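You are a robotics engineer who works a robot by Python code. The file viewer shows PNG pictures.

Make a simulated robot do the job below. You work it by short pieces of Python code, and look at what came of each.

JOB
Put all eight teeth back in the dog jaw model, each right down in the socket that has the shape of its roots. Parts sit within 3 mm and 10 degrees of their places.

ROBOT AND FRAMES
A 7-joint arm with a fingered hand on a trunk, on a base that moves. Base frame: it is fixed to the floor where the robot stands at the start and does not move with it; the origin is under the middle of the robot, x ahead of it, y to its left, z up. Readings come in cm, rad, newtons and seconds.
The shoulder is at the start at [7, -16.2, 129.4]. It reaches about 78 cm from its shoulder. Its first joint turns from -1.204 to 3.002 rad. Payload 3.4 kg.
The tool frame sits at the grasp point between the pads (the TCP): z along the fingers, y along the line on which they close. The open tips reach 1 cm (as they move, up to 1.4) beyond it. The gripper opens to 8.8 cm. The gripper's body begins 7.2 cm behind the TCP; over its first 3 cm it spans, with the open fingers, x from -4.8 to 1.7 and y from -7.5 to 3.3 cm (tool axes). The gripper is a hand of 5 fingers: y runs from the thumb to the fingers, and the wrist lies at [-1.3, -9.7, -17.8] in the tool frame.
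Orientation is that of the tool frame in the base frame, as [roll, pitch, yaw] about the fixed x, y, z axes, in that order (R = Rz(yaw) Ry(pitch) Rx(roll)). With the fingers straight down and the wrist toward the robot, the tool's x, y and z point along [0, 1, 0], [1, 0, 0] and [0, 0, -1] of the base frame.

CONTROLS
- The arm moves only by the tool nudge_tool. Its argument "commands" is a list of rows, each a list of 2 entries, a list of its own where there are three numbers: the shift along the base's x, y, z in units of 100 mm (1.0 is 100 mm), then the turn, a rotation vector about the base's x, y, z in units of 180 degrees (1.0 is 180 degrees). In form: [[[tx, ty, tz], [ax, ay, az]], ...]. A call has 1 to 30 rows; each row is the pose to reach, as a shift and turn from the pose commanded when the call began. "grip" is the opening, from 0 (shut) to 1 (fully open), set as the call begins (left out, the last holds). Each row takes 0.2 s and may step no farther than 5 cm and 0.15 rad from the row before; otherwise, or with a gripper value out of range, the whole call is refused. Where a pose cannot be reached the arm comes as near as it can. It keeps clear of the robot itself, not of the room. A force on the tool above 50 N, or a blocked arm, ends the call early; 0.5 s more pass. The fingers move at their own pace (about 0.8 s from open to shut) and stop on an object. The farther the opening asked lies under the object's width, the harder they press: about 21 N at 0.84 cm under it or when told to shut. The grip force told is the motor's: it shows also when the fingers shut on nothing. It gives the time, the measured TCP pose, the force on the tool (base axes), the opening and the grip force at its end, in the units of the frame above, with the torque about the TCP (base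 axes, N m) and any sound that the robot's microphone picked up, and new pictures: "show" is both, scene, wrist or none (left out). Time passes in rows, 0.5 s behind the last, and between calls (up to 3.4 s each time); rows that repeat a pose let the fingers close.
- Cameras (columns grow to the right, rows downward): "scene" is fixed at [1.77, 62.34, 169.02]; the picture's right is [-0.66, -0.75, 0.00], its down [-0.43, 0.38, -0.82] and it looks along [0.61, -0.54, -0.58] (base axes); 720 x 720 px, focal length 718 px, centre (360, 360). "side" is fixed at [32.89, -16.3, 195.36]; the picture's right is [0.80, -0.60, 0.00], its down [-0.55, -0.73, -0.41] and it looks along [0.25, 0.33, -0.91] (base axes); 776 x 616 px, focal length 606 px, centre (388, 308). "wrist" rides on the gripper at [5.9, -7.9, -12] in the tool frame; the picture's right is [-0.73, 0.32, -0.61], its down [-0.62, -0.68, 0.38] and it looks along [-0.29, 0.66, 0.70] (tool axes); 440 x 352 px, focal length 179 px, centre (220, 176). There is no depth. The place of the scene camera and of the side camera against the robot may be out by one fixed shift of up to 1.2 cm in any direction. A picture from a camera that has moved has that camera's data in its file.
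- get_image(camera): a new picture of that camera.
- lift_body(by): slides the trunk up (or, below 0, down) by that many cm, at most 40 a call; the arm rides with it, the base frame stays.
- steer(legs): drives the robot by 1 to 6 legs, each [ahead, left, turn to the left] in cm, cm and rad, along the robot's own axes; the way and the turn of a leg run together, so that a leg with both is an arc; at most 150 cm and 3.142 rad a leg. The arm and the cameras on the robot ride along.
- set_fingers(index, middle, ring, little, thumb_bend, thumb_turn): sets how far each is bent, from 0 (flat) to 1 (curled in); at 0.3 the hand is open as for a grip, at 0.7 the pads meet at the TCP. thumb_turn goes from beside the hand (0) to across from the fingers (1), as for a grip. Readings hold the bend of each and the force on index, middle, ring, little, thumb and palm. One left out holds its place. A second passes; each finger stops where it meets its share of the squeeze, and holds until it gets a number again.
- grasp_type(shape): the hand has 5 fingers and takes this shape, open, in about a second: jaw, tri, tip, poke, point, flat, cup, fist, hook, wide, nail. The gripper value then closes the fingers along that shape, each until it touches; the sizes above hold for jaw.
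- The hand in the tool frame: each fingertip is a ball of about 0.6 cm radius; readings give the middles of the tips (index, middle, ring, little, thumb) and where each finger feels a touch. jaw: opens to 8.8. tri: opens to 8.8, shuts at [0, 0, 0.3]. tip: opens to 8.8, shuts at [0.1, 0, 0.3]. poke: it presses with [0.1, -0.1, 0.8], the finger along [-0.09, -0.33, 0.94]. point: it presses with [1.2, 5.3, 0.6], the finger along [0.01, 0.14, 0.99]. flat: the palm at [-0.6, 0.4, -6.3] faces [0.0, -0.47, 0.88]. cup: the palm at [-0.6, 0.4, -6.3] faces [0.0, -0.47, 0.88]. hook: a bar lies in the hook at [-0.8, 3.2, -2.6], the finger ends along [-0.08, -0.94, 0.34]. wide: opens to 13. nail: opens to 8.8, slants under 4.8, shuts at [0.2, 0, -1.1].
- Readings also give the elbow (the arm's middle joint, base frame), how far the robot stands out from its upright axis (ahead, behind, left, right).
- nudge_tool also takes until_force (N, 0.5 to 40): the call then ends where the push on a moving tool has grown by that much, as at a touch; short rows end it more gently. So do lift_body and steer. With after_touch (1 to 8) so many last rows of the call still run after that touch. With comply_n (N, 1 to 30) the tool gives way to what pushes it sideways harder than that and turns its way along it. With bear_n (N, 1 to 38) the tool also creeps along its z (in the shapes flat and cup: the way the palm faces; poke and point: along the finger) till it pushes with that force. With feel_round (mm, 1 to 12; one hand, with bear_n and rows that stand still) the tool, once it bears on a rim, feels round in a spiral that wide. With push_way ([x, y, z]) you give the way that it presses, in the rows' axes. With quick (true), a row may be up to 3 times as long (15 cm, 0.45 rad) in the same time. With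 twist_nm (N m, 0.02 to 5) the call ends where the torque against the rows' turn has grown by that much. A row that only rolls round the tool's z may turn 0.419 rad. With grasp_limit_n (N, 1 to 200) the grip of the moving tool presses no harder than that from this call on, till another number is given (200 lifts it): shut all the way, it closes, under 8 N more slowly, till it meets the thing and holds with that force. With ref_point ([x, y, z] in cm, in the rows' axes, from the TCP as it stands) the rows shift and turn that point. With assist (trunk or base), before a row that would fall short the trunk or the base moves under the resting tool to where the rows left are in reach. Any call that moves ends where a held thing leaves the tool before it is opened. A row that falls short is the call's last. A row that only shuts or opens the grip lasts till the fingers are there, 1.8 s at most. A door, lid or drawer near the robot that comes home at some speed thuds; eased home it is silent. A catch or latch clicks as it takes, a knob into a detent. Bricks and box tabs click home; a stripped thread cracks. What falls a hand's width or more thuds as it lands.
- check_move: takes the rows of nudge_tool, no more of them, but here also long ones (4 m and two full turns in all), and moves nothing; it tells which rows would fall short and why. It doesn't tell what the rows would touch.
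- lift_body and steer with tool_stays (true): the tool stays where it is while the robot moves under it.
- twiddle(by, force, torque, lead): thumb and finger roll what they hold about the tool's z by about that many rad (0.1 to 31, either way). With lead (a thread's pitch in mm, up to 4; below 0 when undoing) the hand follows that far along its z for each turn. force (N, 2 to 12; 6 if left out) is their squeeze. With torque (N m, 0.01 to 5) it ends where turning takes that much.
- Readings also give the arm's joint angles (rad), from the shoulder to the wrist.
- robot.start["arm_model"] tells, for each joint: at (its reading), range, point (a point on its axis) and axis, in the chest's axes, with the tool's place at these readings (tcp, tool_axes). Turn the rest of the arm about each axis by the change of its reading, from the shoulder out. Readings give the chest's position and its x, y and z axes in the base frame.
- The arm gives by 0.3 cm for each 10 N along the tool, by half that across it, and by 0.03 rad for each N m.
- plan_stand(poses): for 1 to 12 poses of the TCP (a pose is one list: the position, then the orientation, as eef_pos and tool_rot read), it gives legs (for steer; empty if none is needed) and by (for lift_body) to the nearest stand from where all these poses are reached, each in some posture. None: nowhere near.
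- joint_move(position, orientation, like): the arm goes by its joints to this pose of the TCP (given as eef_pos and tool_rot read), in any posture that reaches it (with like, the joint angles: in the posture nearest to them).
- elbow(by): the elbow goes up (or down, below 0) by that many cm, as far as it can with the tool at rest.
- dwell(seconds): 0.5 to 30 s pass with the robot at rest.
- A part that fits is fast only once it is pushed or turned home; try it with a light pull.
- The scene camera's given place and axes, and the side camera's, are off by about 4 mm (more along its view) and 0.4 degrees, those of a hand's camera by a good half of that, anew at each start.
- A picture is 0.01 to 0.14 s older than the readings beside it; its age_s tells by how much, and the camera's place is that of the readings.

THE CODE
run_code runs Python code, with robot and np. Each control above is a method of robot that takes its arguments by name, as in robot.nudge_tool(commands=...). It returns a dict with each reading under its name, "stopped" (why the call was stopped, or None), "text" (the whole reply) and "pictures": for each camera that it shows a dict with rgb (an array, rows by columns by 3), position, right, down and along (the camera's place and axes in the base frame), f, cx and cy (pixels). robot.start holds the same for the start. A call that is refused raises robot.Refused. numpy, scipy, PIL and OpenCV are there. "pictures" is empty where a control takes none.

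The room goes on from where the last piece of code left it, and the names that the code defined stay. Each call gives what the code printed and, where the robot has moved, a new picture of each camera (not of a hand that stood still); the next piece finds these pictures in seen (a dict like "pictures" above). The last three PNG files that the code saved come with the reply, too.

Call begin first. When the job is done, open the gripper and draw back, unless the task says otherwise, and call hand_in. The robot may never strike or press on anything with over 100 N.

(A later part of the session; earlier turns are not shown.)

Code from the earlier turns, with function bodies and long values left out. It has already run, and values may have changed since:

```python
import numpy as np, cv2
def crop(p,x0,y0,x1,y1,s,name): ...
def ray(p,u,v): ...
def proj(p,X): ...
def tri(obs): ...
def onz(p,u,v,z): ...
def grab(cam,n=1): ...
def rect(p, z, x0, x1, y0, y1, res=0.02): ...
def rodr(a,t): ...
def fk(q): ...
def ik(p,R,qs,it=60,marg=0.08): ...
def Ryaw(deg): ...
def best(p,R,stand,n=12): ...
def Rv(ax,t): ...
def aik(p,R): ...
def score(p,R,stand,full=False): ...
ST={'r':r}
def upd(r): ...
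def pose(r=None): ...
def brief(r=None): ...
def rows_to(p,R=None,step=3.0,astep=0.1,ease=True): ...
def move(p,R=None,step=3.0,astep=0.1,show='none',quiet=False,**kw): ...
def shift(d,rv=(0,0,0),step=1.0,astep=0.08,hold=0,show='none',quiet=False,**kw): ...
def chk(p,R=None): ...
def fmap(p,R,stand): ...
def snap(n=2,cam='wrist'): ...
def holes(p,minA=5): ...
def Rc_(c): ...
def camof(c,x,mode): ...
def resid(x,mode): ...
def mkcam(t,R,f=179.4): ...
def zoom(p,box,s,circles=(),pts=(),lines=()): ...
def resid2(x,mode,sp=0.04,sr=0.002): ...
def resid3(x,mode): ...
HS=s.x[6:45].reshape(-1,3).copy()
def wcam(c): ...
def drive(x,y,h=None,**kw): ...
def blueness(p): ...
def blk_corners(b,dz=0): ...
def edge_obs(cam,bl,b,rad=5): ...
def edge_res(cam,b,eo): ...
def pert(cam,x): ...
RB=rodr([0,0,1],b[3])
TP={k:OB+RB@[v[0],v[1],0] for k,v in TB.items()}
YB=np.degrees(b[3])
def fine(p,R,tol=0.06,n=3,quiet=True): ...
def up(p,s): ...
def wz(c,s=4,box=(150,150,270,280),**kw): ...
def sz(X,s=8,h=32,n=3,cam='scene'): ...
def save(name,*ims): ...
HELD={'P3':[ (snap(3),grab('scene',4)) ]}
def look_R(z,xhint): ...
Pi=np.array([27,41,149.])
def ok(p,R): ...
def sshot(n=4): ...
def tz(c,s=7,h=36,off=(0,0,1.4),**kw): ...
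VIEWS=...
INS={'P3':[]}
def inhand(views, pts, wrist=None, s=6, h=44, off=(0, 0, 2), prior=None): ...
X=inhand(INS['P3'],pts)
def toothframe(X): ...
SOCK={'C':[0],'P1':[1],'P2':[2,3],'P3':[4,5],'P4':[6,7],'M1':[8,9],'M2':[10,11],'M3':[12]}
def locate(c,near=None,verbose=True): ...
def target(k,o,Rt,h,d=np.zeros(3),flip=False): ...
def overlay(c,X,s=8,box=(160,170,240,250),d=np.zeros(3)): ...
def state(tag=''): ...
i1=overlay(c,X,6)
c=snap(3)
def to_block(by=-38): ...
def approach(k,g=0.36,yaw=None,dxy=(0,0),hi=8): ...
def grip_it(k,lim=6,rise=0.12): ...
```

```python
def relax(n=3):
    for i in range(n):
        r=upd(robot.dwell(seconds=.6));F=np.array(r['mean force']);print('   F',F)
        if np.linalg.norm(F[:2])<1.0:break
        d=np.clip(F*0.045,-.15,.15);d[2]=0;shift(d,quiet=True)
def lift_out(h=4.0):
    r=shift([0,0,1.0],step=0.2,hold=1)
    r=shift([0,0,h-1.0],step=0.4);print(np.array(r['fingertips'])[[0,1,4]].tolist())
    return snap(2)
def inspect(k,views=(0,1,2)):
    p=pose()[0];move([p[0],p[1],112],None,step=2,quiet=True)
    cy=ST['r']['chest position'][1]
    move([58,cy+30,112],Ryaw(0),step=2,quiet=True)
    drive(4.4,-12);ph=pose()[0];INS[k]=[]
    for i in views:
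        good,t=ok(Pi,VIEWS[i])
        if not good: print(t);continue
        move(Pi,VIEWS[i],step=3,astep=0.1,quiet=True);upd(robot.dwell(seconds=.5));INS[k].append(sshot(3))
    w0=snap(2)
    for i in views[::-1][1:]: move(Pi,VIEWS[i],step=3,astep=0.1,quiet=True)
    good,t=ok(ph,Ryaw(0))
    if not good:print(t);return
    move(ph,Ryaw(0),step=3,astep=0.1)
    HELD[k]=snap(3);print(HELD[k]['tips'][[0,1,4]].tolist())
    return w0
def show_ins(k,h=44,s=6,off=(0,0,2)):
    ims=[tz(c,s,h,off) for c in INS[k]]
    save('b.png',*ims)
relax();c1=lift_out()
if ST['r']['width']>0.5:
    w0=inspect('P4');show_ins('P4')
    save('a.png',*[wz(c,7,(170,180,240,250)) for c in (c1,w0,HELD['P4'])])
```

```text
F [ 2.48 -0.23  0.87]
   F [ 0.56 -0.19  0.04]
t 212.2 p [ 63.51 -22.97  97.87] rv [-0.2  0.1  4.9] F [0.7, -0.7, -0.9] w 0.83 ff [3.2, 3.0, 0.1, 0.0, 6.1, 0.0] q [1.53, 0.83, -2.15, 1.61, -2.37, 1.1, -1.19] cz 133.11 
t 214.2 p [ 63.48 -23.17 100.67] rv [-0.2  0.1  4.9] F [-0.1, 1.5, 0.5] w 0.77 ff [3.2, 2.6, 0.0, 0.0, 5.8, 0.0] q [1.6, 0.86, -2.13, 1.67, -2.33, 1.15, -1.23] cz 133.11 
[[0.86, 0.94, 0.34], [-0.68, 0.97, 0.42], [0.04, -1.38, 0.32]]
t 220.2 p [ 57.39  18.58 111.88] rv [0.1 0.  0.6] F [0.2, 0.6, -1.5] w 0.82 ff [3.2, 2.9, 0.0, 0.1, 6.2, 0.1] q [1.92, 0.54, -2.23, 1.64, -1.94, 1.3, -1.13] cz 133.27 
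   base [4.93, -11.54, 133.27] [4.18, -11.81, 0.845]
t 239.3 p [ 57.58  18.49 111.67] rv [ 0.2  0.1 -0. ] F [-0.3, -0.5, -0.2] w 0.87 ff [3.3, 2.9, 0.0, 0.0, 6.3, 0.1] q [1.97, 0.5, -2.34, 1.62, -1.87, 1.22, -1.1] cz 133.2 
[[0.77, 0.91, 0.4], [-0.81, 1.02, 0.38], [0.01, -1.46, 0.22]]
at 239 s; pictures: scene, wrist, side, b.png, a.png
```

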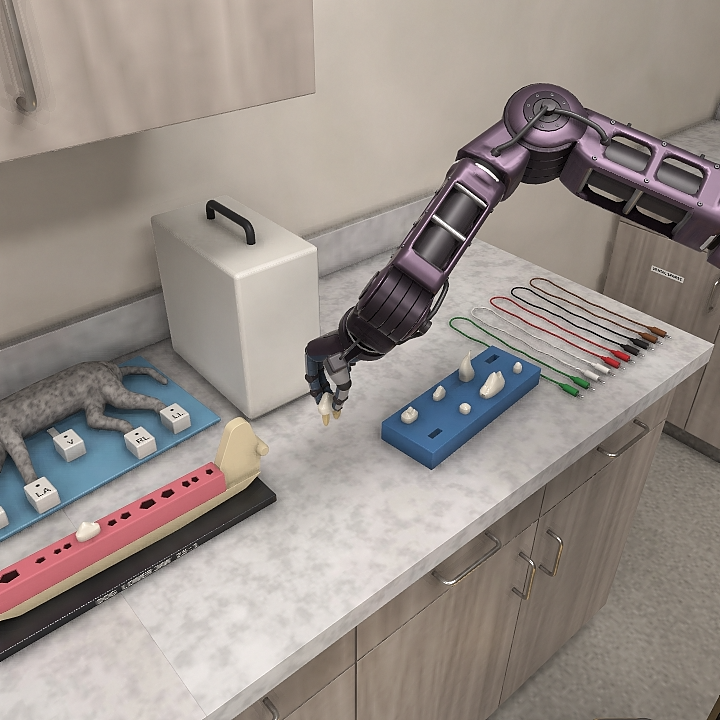

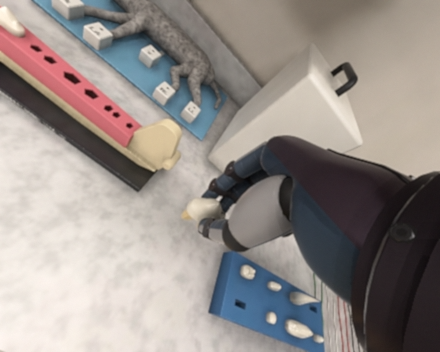

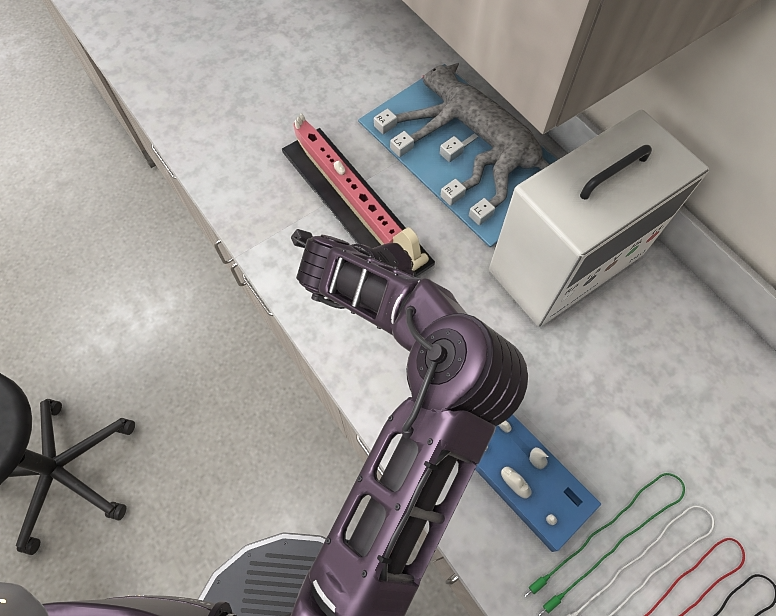

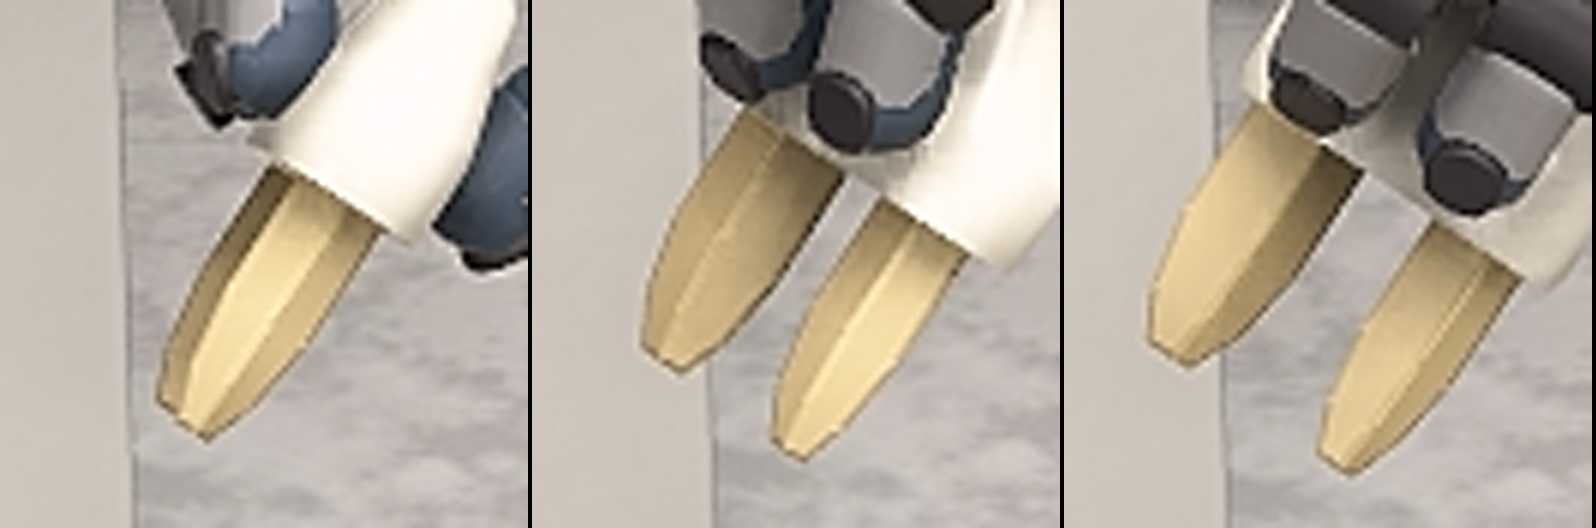

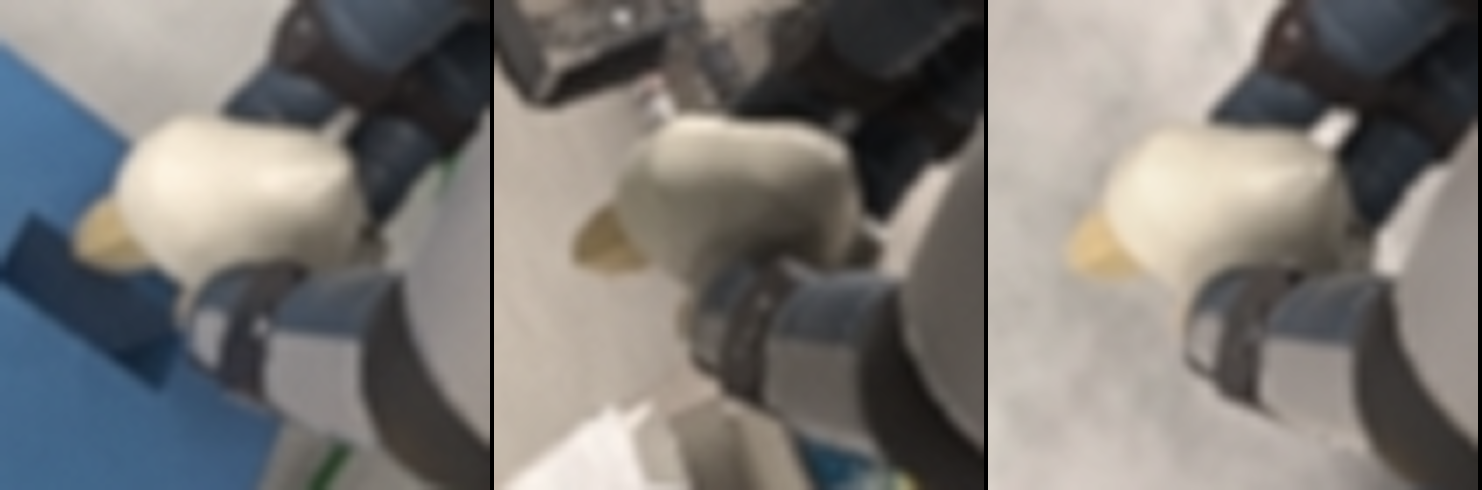

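```python
pts={'ft':{0:(203,428),1:(258,450),2:(273,465)},'rt':{0:(172,400),1:(129,360),2:(107,353)},
     'fb':{0:(338,205),1:(393,229),2:(413,247)},'rb':{1:(265,143),2:(246,139)}}
X=inhand(INS['P4'],pts,prior=(np.array([-4.3,-2.0]),2.5))
o,Rt=toothframe(X)
def hover(k,L,flip=False,stand=(12.5,20)):
    drive(*stand)
    p,R=target(k,o,Rt,L+3.2,flip=flip);move(p,R,step=2);upd(robot.dwell(seconds=.5))
    c=snap(2);d=locate(c)
    p,R=target(k,o,Rt,L+0.5,d,flip);fine(p,R,quiet=False)
    c2=snap(3);locate(c2);state()
    save('a.png',overlay(c,X,7),overlay(c2,X,7),sz(HS[SOCK[k]].mean(0)+[0,0,1.5],8))
hover('P4',2.4)
```

```text
cost 7.5 g [-2.2 -0.8] dv [-0.1  0.9 -0.2 -1.   0.6  0.4]
   ft [ 1.01 -0.27  3.44] wrist px [182.6 216.4]
   rt [-0.73 -0.05  3.4 ] wrist px [198.  224.4]
   fb [ 1.03 -0.23  1.13] wrist px [195.3 209.8]
   rb [-0.73 -0.12  1.08] wrist px [211.5 220. ]
root length 2.31 spacing 1.76
origin [ 0.15 -0.17  1.11] rotvec deg (tool) [-0.4 -0.1 -5.5]
t 242.1 p [ 65.41  50.59 111.72] rv [ 0.   0.1 -0.3] F [0.5, -0.6, -0.4] w 0.87 ff [3.4, 2.2, 0.0, 0.0, 5.9, 0.0] q [1.97, 0.49, -2.34, 1.62, -1.87, 1.23, -1.11] cz 133.29 
   base [12.67, 20.23, 133.29] [12.73, 20.16, 0.846]
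t 243.5 p [ 68.85  43.94 105.99] rv [-0.1  0.6 -6.5] F [-0.1, -0.3, -0.9] w 0.9 ff [3.4, 2.8, 0.1, 0.0, 6.3, 0.0] q [1.87, 0.66, -2.37, 1.68, -2.02, 1.21, -1.01] cz 133.16 
holes [(0, -0.06, -0.1), (1, -0.05, -0.08), (2, -0.05, -0.06), (3, -0.05, -0.05), (6, -0.04, -0.03), (7, -0.03, -0.02), (9, -0.06, -0.0), (10, -0.04, 0.02), (11, -0.01, -0.02), (12, -0.04, 0.0)]
t 247.8 p [ 68.6   43.93 103.24] rv [ 0.2  0.1 -6.3] F [0.0, 0.2, -0.7] w 0.83 ff [3.3, 3.0, 0.1, 0.0, 6.2, 0.0] q [1.78, 0.65, -2.35, 1.64, -2.09, 1.2, -0.97] cz 133.15 
holes [(0, -0.14, 0.01), (1, -0.13, 0.01), (2, -0.12, 0.01), (3, -0.11, 0.0), (10, -0.1, 0.02), (11, -0.07, -0.04), (12, -0.08, -0.01)]
 base pt [ 68.44  44.1  102.13] h 2.83 meanF [0.21, 0.34, -0.14] tips [[0.67, 0.94, 0.39], [-0.72, 1.03, 0.41], [0.03, -1.44, 0.3]] sound None
at 248 s; pictures: scene, wrist, side, a.png
```

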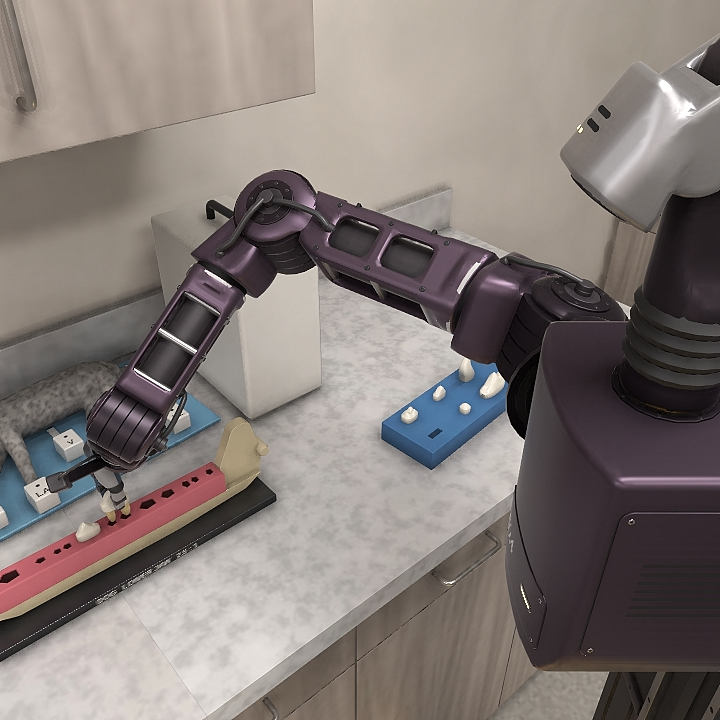

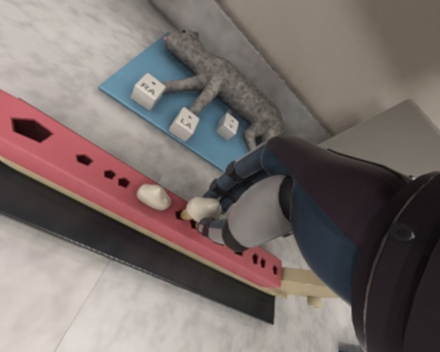

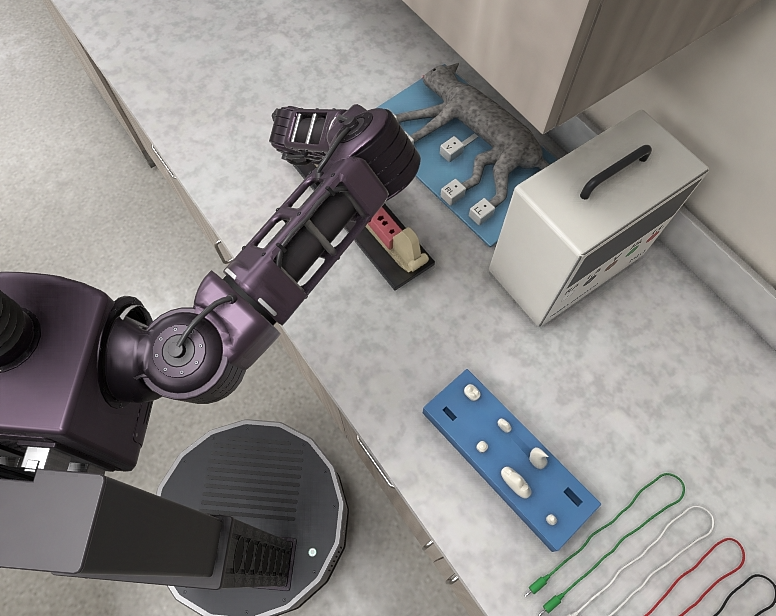

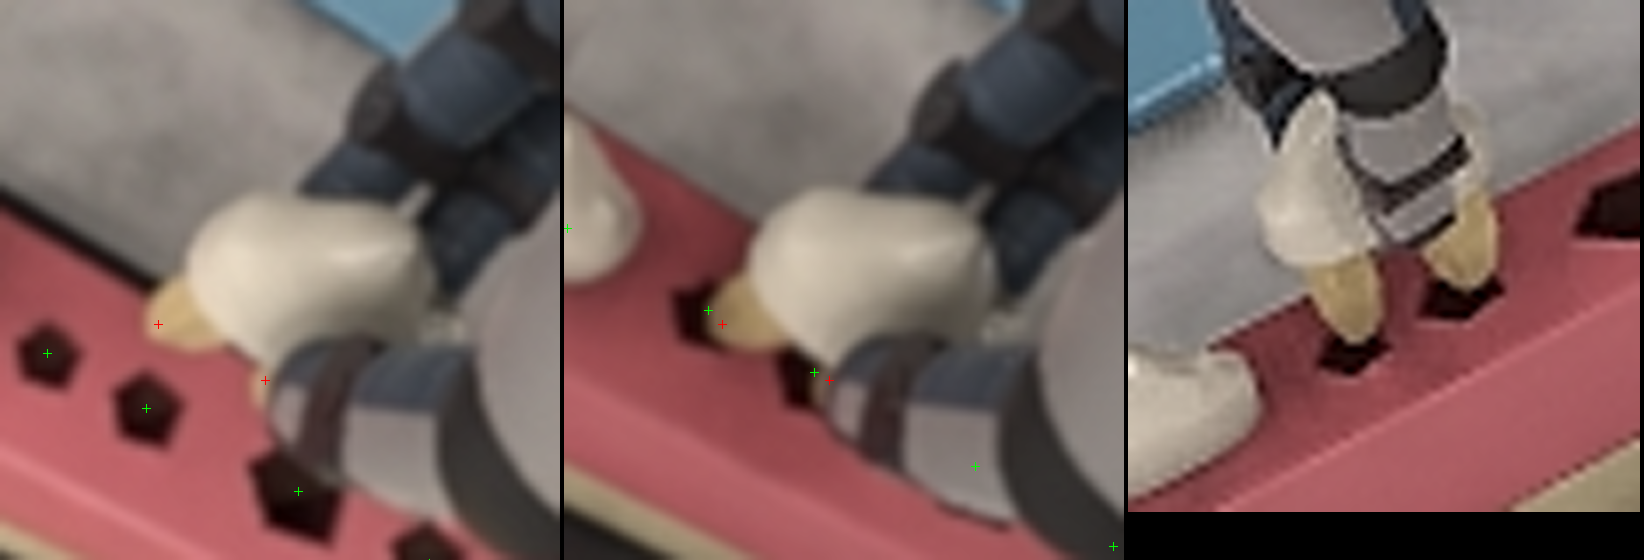

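```python
def descend(k,dist,f=2.5):
    r=shift([0,0,-dist],step=max(0.06,dist/27),until_force=f,hold=2);state();return r
def look(k,name='a.png',extra=()):
    c=snap(2);save(name,*extra,overlay(c,X,6),sz(HS[SOCK[k]].mean(0)+[0,0,1.5],7))
shift([0.15,0.08,0])
r=descend('P4',1.5);look('P4','a.png')
if not r['stopped']:
    r=descend('P4',1.7,3.0);look('P4','b.png')
```

```text
t 248.4 p [ 68.82  44.15 103.21] rv [ 0.2  0.1 -6.3] F [-0.2, -0.3, -0.6] w 0.83 ff [3.2, 3.0, 0.1, 0.1, 6.2, 0.0] q [1.78, 0.65, -2.35, 1.64, -2.09, 1.2, -0.98] cz 133.15 
t 253.9 p [ 69.02  44.09 101.86] rv [ 0.2  0.  -6.3] F [1.9, -0.1, -0.9] w 0.81 ff [2.7, 3.4, 0.0, 0.0, 5.3, 0.0] q [1.74, 0.64, -2.35, 1.61, -2.11, 1.18, -0.96] cz 133.15 
 base pt [ 68.86  44.26 100.75] h 1.45 meanF [0.57, -0.09, 0.54] tips [[0.83, 0.88, 0.41], [-0.72, 1.03, 0.41], [0.03, -1.44, 0.3]] sound None
t 259.4 p [ 68.94  44.03 100.39] rv [ 0.3  0.1 -6.3] F [1.0, -0.6, -0.6] w 0.74 ff [3.3, 3.7, 0.0, 0.1, 6.3, 0.0] q [1.67, 0.66, -2.28, 1.58, -2.16, 1.2, -0.97] cz 133.24 STOP:stopped in row 25: the force on the tool changed by as much as was asked; the commanded pose now lies on the row's line, as far along as the tool got
 base pt [68.78 44.2  99.28] h -0.02 meanF None tips [[0.71, 0.96, 0.4], [-0.72, 1.03, 0.41], [0.0, -1.39, 0.34]] sound None
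at 259 s; pictures: scene, wrist, side, a.png, b.png
```

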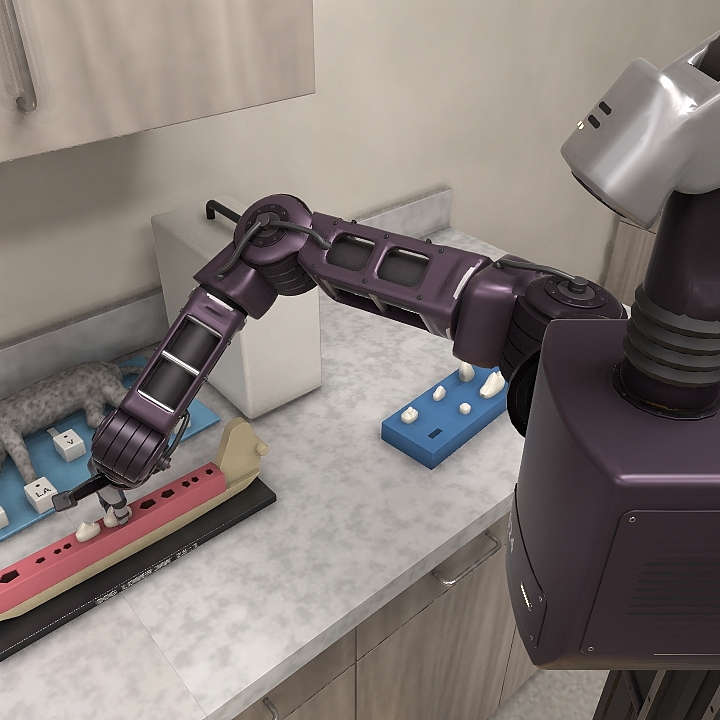

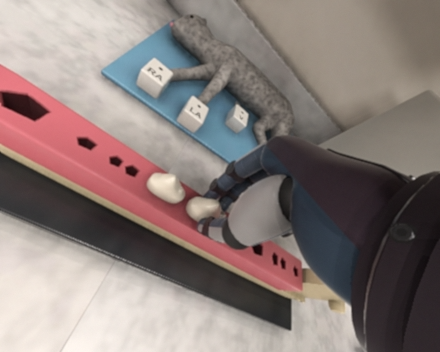

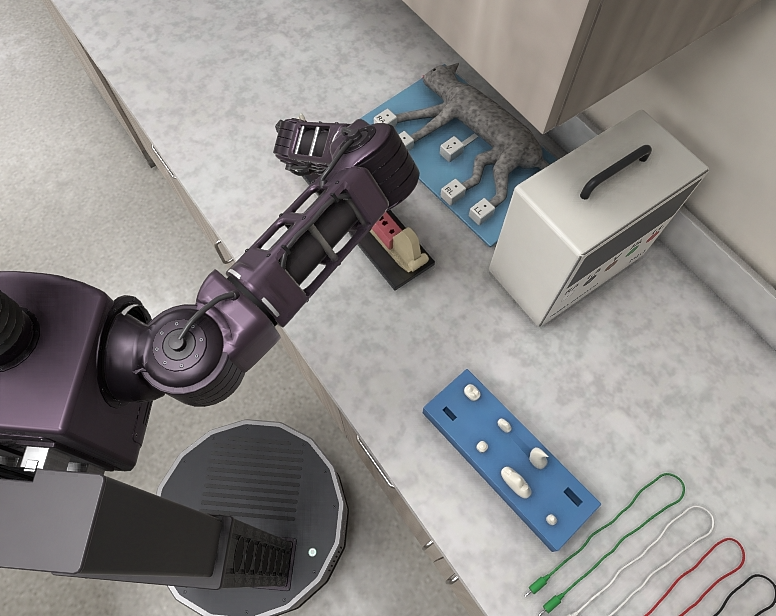

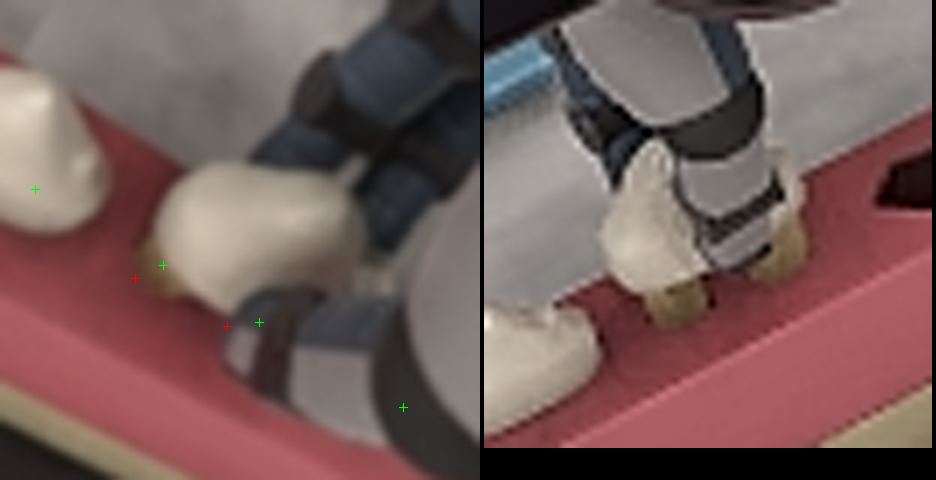

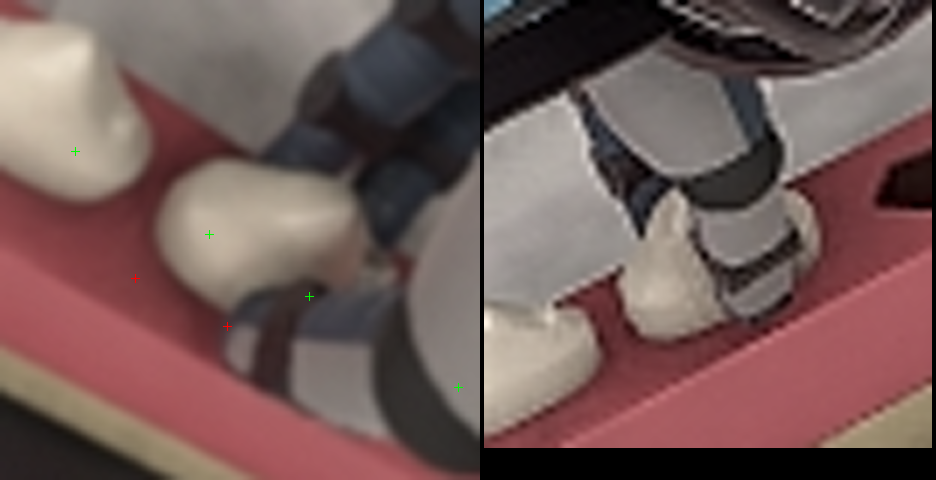

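```python
def release(k,g=0.36,up_=4.5):
    shift([0,0,0],grip=g,hold=5,quiet=True)
    shift([0,0,up_],step=0.7)
    c=snap(2)
    return [wz(c,5,(130,170,230,260)),sz(HS[SOCK[k]].mean(0)+[0,0,1.5],7)]
save('c.png',*release('P4',0.38))
to_block(-38)
approach('P2',0.34,dxy=(0.12,0))
save('a.png',*grip_it('P2'))
```

```text
t 263.4 p [ 68.82  44.18 104.94] rv [ 0.2  0.  -6.3] F [-0.2, -0.1, 0.1] w 3.51 ff [0.0, 0.0, 0.1, 0.0, 0.0, 0.0] q [1.77, 0.7, -2.26, 1.66, -2.1, 1.27, -1.02] cz 133.24 
t 269.7 p [ 58.63 -10.94 112.07] rv [ 0.2  0.3 -0.4] F [-0.1, 0.6, -0.6] w 3.51 ff [0.0, 0.1, 0.1, 0.1, 0.1, 0.1] q [1.93, 0.63, -2.22, 1.7, -1.97, 1.32, -1.14] cz 133.16 
   base [5.17, -38.63, 133.16] [4.62, -38.35, 0.849]
t 275.8 p [62.17 -8.12 97.24] rv [0.1 0.1 4.9] F [0.0, 1.2, 0.8] w 2.97 ff [0.1, 0.0, 0.0, 0.0, 0.1, 0.0] q [1.54, 0.51, -2.21, 1.3, -2.17, 1.04, -1.2] cz 132.77 
t 279.2 p [62.18 -8.13 96.58] rv [0.1 0.1 4.9] F [0.5, -0.1, -0.5] w 3.12 ff [0.0, 0.1, 0.1, 0.0, 0.1, 0.0] q [1.52, 0.5, -2.21, 1.28, -2.17, 1.03, -1.2] cz 132.76 STOP:stopped in row 15: the force on the tool changed by as much as was asked; the commanded pose now lies on the row's line, as far along as the tool got
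t 279.8 p [62.23 -8.16 96.76] rv [-0.1  0.   4.8] F [0.2, 0.2, 0.2] w 2.99 ff [0.0, 0.0, 0.0, 0.0, 0.1, 0.0] q [1.51, 0.52, -2.17, 1.28, -2.2, 1.05, -1.21] cz 133.05 
t 282.8 p [62.39 -7.92 96.79] rv [ 0.1 -0.   4.8] F [3.2, 1.3, 1.1] w 0.13 ff [8.2, 2.5, 0.0, 0.1, 7.2, 0.1] q [1.51, 0.52, -2.17, 1.28, -2.2, 1.05, -1.21] cz 132.94 
[[0.84, 0.58, 0.48], [-0.91, 0.92, 0.26], [-0.1, -1.21, 0.27]] [[0.63, 0.2, 0.48], [-0.81, 0.4, 0.35], None, None, [0.01, -0.81, 0.35]]
at 283 s; pictures: scene, wrist, side, c.png, a.png
```

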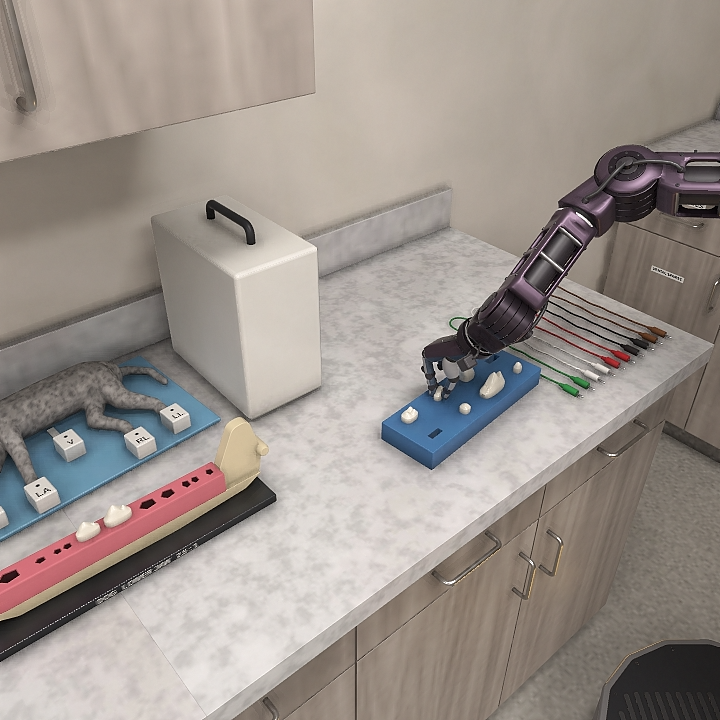

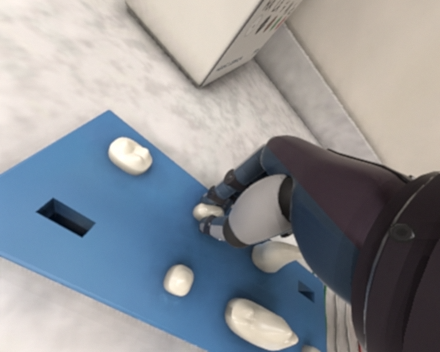

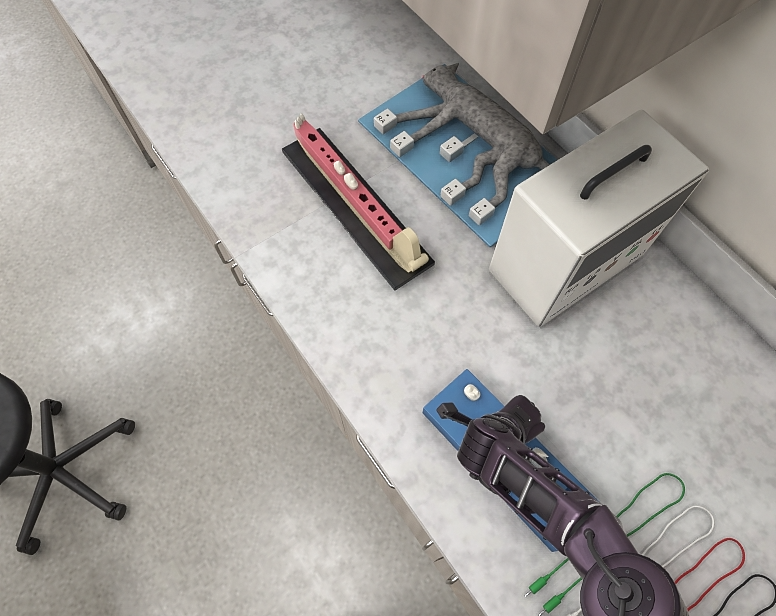

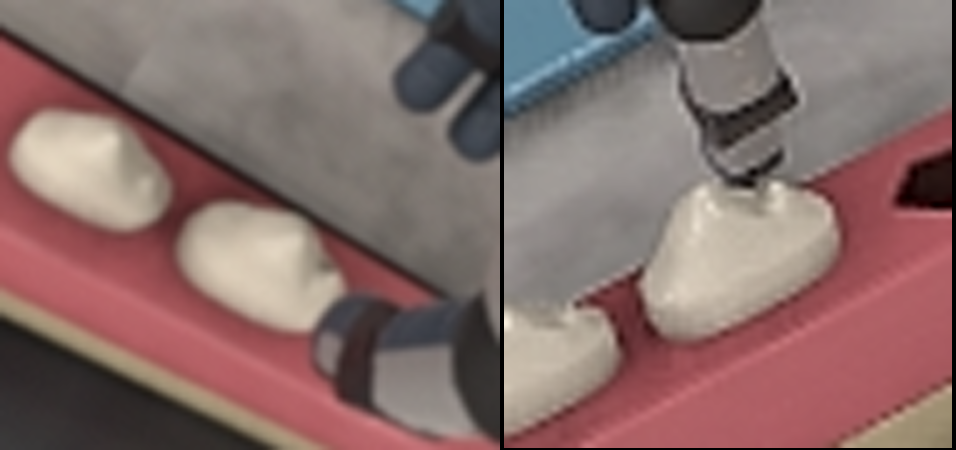

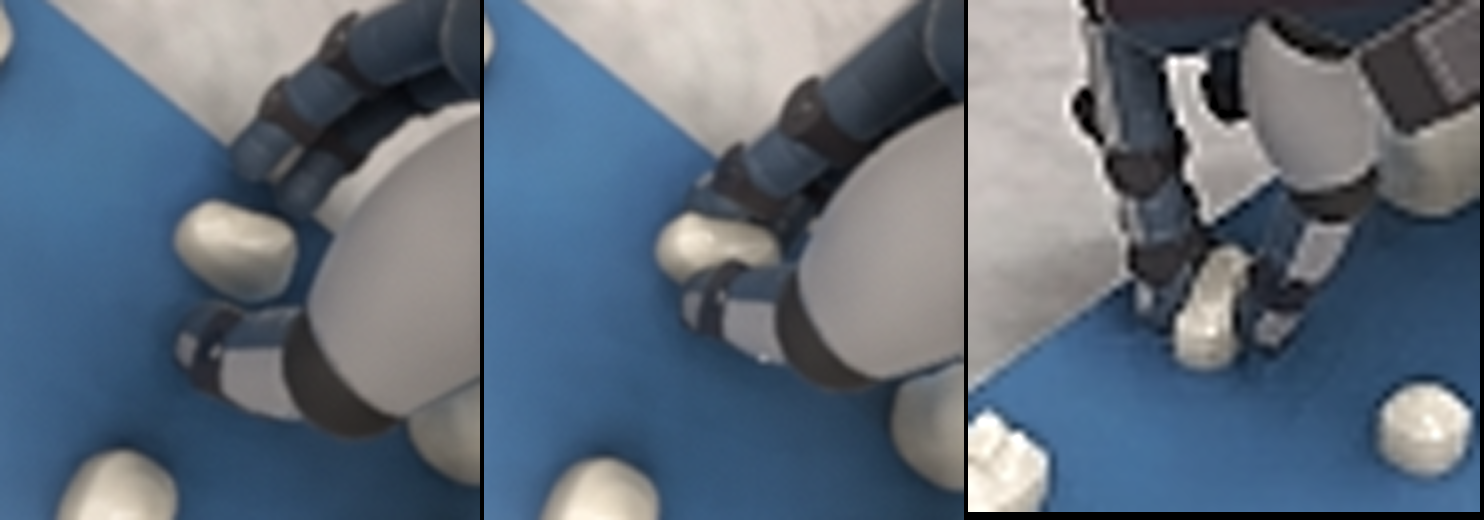

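```python
def ftips():
    r=ST['r'];print('   tips',np.array(r['fingertips'])[[0,1,4]].tolist(),'meanF',r.get('mean force'))
shift([0,0,0],grip=0.28,hold=4);ftips()
for g in (0.17,0.12,0.08):
    shift([0,0,0],grip=g,hold=4,grasp_limit_n=6);ftips()
c=snap();save('a.png',wz(c),sz(TP['P2']+[0,0,2]))
```

```text
t 284.8 p [62.22 -8.14 96.83] rv [-0.1  0.   4.8] F [0.2, 0.0, -0.7] w 2.33 ff [0.0, 0.0, 0.0, 0.0, 0.0, 0.0] q [1.51, 0.52, -2.17, 1.28, -2.2, 1.05, -1.21] cz 132.94 
   tips [[0.78, 1.72, 0.41], [-0.63, 1.88, 0.24], [0.04, -1.91, 0.27]] meanF [0.97, 0.33, 0.31]
t 286.8 p [62.23 -8.14 96.82] rv [-0.1  0.   4.8] F [1.4, -0.2, -0.1] w 1.44 ff [0.1, 0.0, 0.1, 0.1, 0.0, 0.1] q [1.51, 0.52, -2.17, 1.28, -2.2, 1.05, -1.21] cz 132.94 
   tips [[0.65, 1.32, 0.38], [-0.7, 1.34, 0.3], [0.03, -1.43, 0.2]] meanF [-0.1, 0.04, 0.17]
t 288.4 p [62.21 -8.13 96.86] rv [-0.1  0.   4.8] F [-0.9, 0.6, 0.4] w 1.07 ff [2.0, 1.2, 0.1, 0.1, 3.1, 0.0] q [1.51, 0.52, -2.17, 1.28, -2.2, 1.05, -1.21] cz 132.95 
   tips [[0.68, 0.91, 0.25], [-0.71, 1.06, 0.33], [0.03, -0.96, 0.14]] meanF [-0.14, 0.1, 0.22]
t 289.5 p [62.22 -8.14 96.86] rv [-0.1  0.   4.8] F [0.1, -0.5, 1.6] w 1.07 ff [2.4, 2.0, 0.0, 0.0, 4.3, 0.0] q [1.51, 0.52, -2.17, 1.28, -2.2, 1.05, -1.21] cz 132.94 
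   tips [[0.68, 0.91, 0.25], [-0.78, 1.04, 0.28], [0.03, -0.96, 0.14]] meanF [0.25, 0.12, 1.03]
at 290 s; pictures: scene, wrist, side, a.png
```

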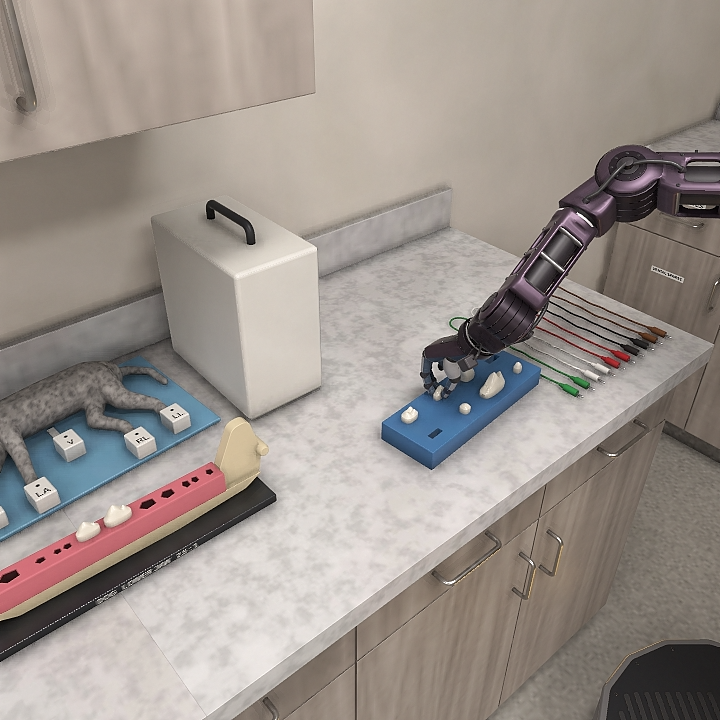

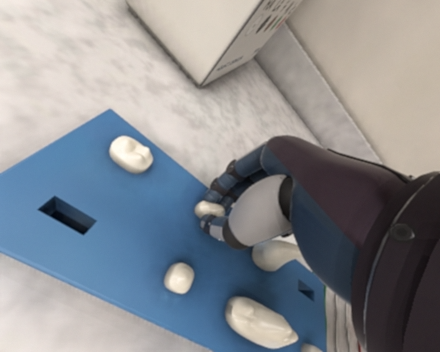

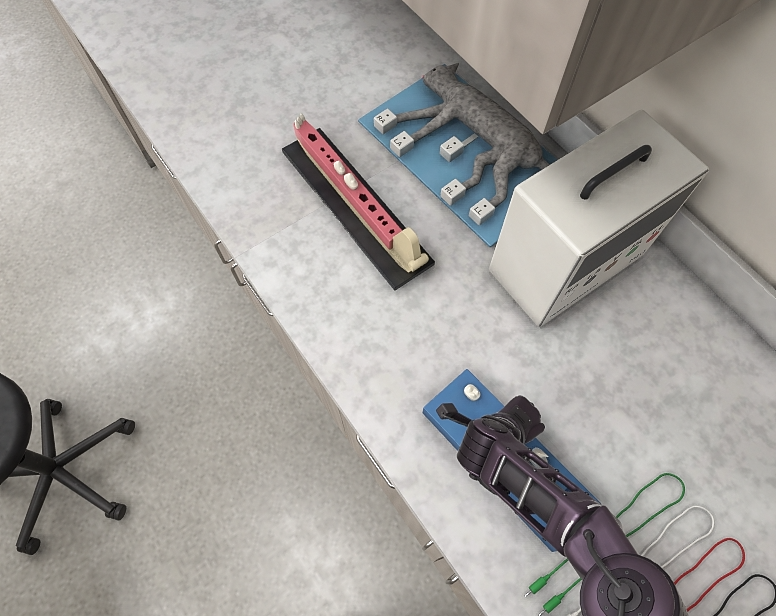

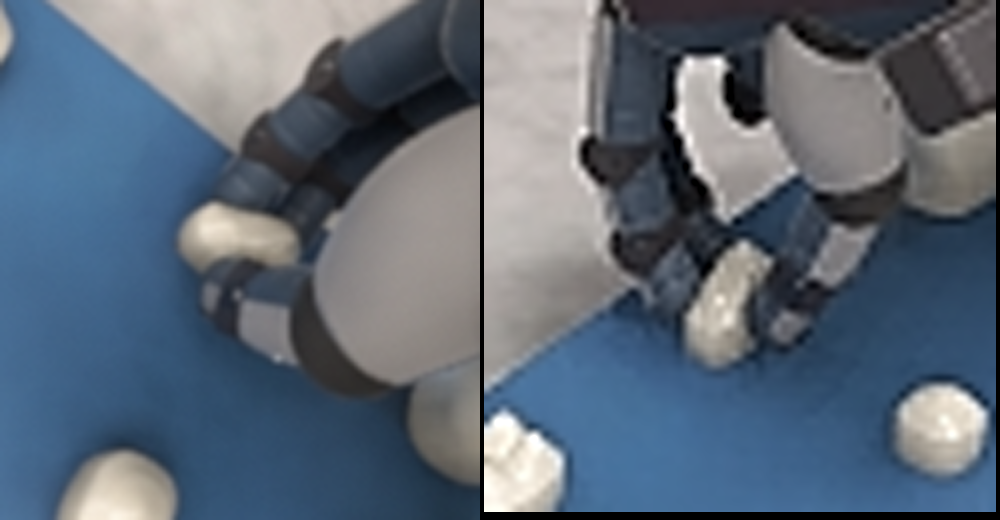

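```python
shift([0,0,0],grip=0.2,hold=4,quiet=True)
shift([0,0,-0.2],step=0.05,hold=2);ftips()
for g in (0.13,0.07):
    shift([0,0,0],grip=g,hold=4,grasp_limit_n=6);ftips()
c=snap();i0=wz(c)
relax();c1=lift_out(3.6)
save('a.png',i0,wz(c1),sz(pose()[0]-[0,0,1.5]))
```

```text
t 292.6 p [62.18 -8.16 96.57] rv [-0.1  0.   4.8] F [0.7, -1.2, 0.2] w 1.99 ff [0.1, 0.0, 0.0, 0.1, 0.1, 0.0] q [1.5, 0.51, -2.17, 1.28, -2.2, 1.05, -1.21] cz 132.94 
   tips [[0.7, 1.49, 0.3], [-0.67, 1.37, 0.34], [0.07, -1.64, 0.19]] meanF [0.48, 0.18, 0.07]
t 294.8 p [62.19 -8.16 96.6 ] rv [-0.1  0.   4.8] F [0.1, -0.3, -0.1] w 1.33 ff [0.2, 0.4, 0.1, 0.0, 0.5, 0.1] q [1.5, 0.51, -2.17, 1.28, -2.2, 1.05, -1.21] cz 132.94 
   tips [[0.66, 1.11, 0.35], [-0.79, 1.12, 0.3], [0.03, -1.23, 0.21]] meanF [0.1, 0.23, 0.23]
t 295.9 p [62.17 -8.16 96.62] rv [-0.1  0.   4.8] F [-0.1, -0.8, 0.4] w 1.09 ff [1.8, 2.6, 0.1, 0.0, 4.5, 0.0] q [1.5, 0.51, -2.17, 1.28, -2.2, 1.05, -1.21] cz 132.94 
   tips [[0.77, 0.93, 0.29], [-0.73, 0.98, 0.35], [0.08, -0.97, 0.18]] meanF [-0.24, 0.05, 0.42]
   F [-0.19 -0.12  0.31]
t 297.8 p [62.1  -8.11 97.55] rv [0.1 0.2 4.9] F [0.2, -0.1, 0.6] w 1.14 ff [2.1, 2.3, 0.0, 0.0, 4.5, 0.1] q [1.52, 0.52, -2.17, 1.3, -2.19, 1.06, -1.22] cz 132.94 
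t 299.7 p [ 62.17  -8.01 100.22] rv [0.1 0.2 4.9] F [-0.1, -0.4, 0.9] w 1.12 ff [1.7, 2.6, 0.1, 0.0, 4.4, 0.0] q [1.58, 0.55, -2.15, 1.36, -2.16, 1.1, -1.24] cz 132.94 
[[0.77, 0.93, 0.29], [-0.87, 0.95, 0.28], [0.03, -0.96, 0.17]]
at 300 s; pictures: scene, wrist, side, a.png
```

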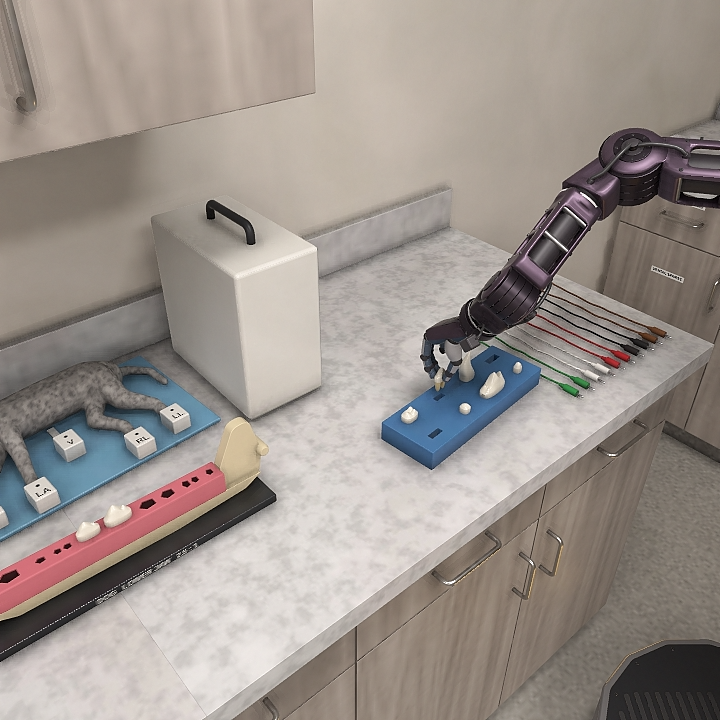

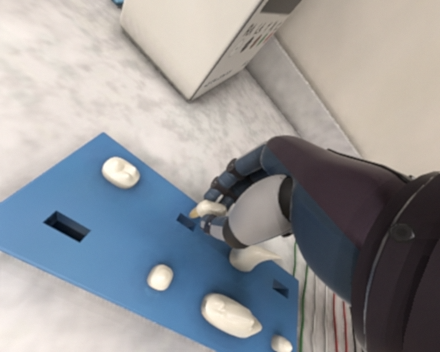

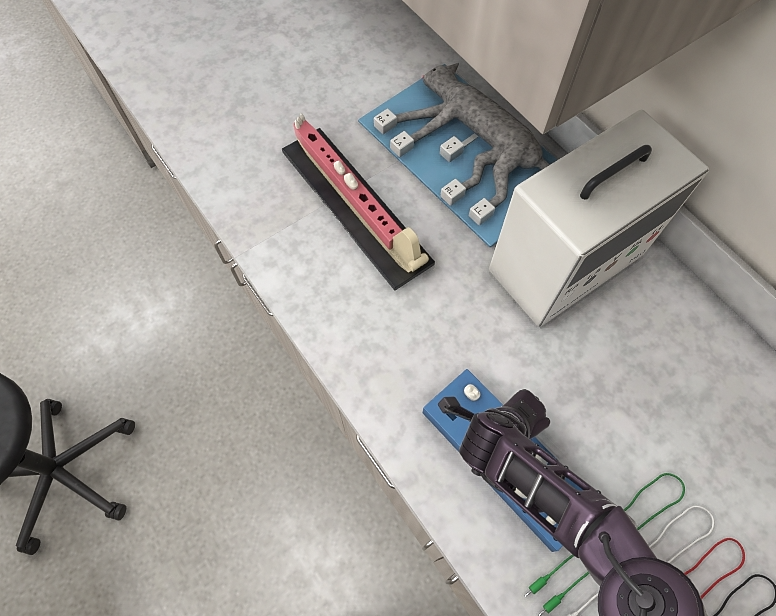

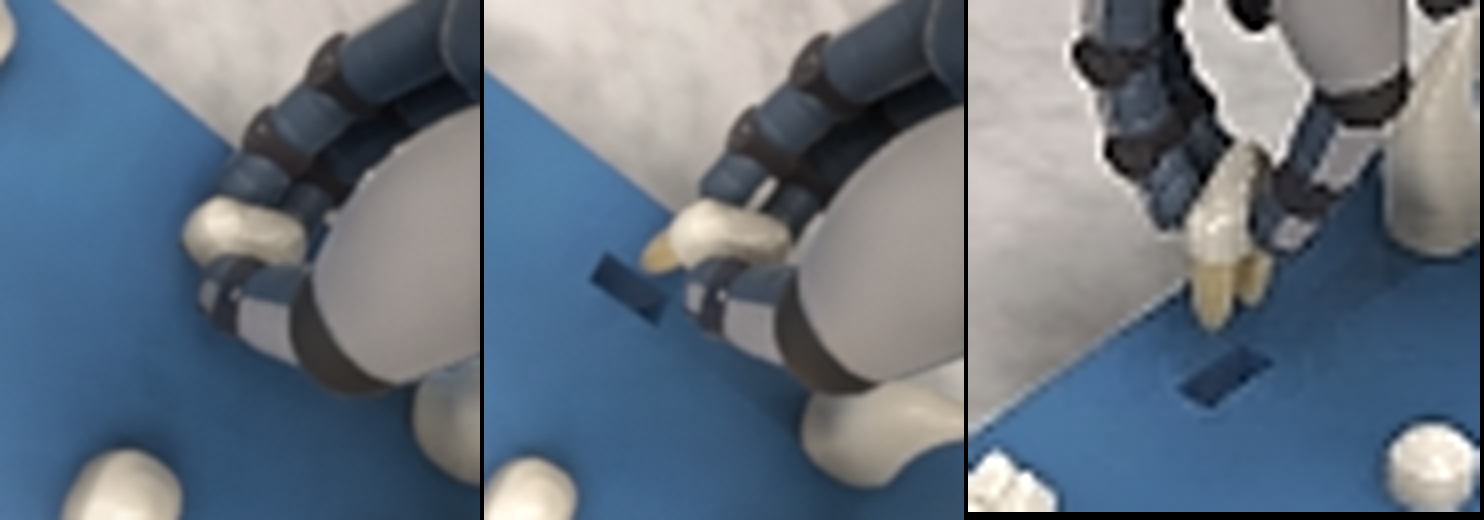

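```python
w0=inspect('P2');show_ins('P2')
save('a.png',*[wz(c,7,(170,180,240,250)) for c in (c1,w0,HELD['P2'])])
```

```text
t 304.9 p [ 57.37  18.   112.07] rv [ 0.1 -0.   0.4] F [0.3, 0.1, -0.1] w 0.88 ff [2.0, 2.8, 0.0, 0.0, 4.9, 0.1] q [1.93, 0.55, -2.23, 1.63, -1.92, 1.31, -1.15] cz 132.78 
   base [4.71, -12.26, 132.78] [4.38, -12.17, 0.849]
t 323.2 p [ 57.45  18.02 111.96] rv [0.2 0.2 0. ] F [0.4, -0.3, 0.4] w 0.81 ff [2.0, 2.3, 0.1, 0.0, 4.3, 0.0] q [2.01, 0.48, -2.37, 1.63, -1.84, 1.21, -1.11] cz 132.58 
[[0.74, 1.01, 0.32], [-0.77, 1.03, 0.35], [0.02, -1.01, 0.14]]
at 323 s; pictures: scene, wrist, side, b.png, a.png
```

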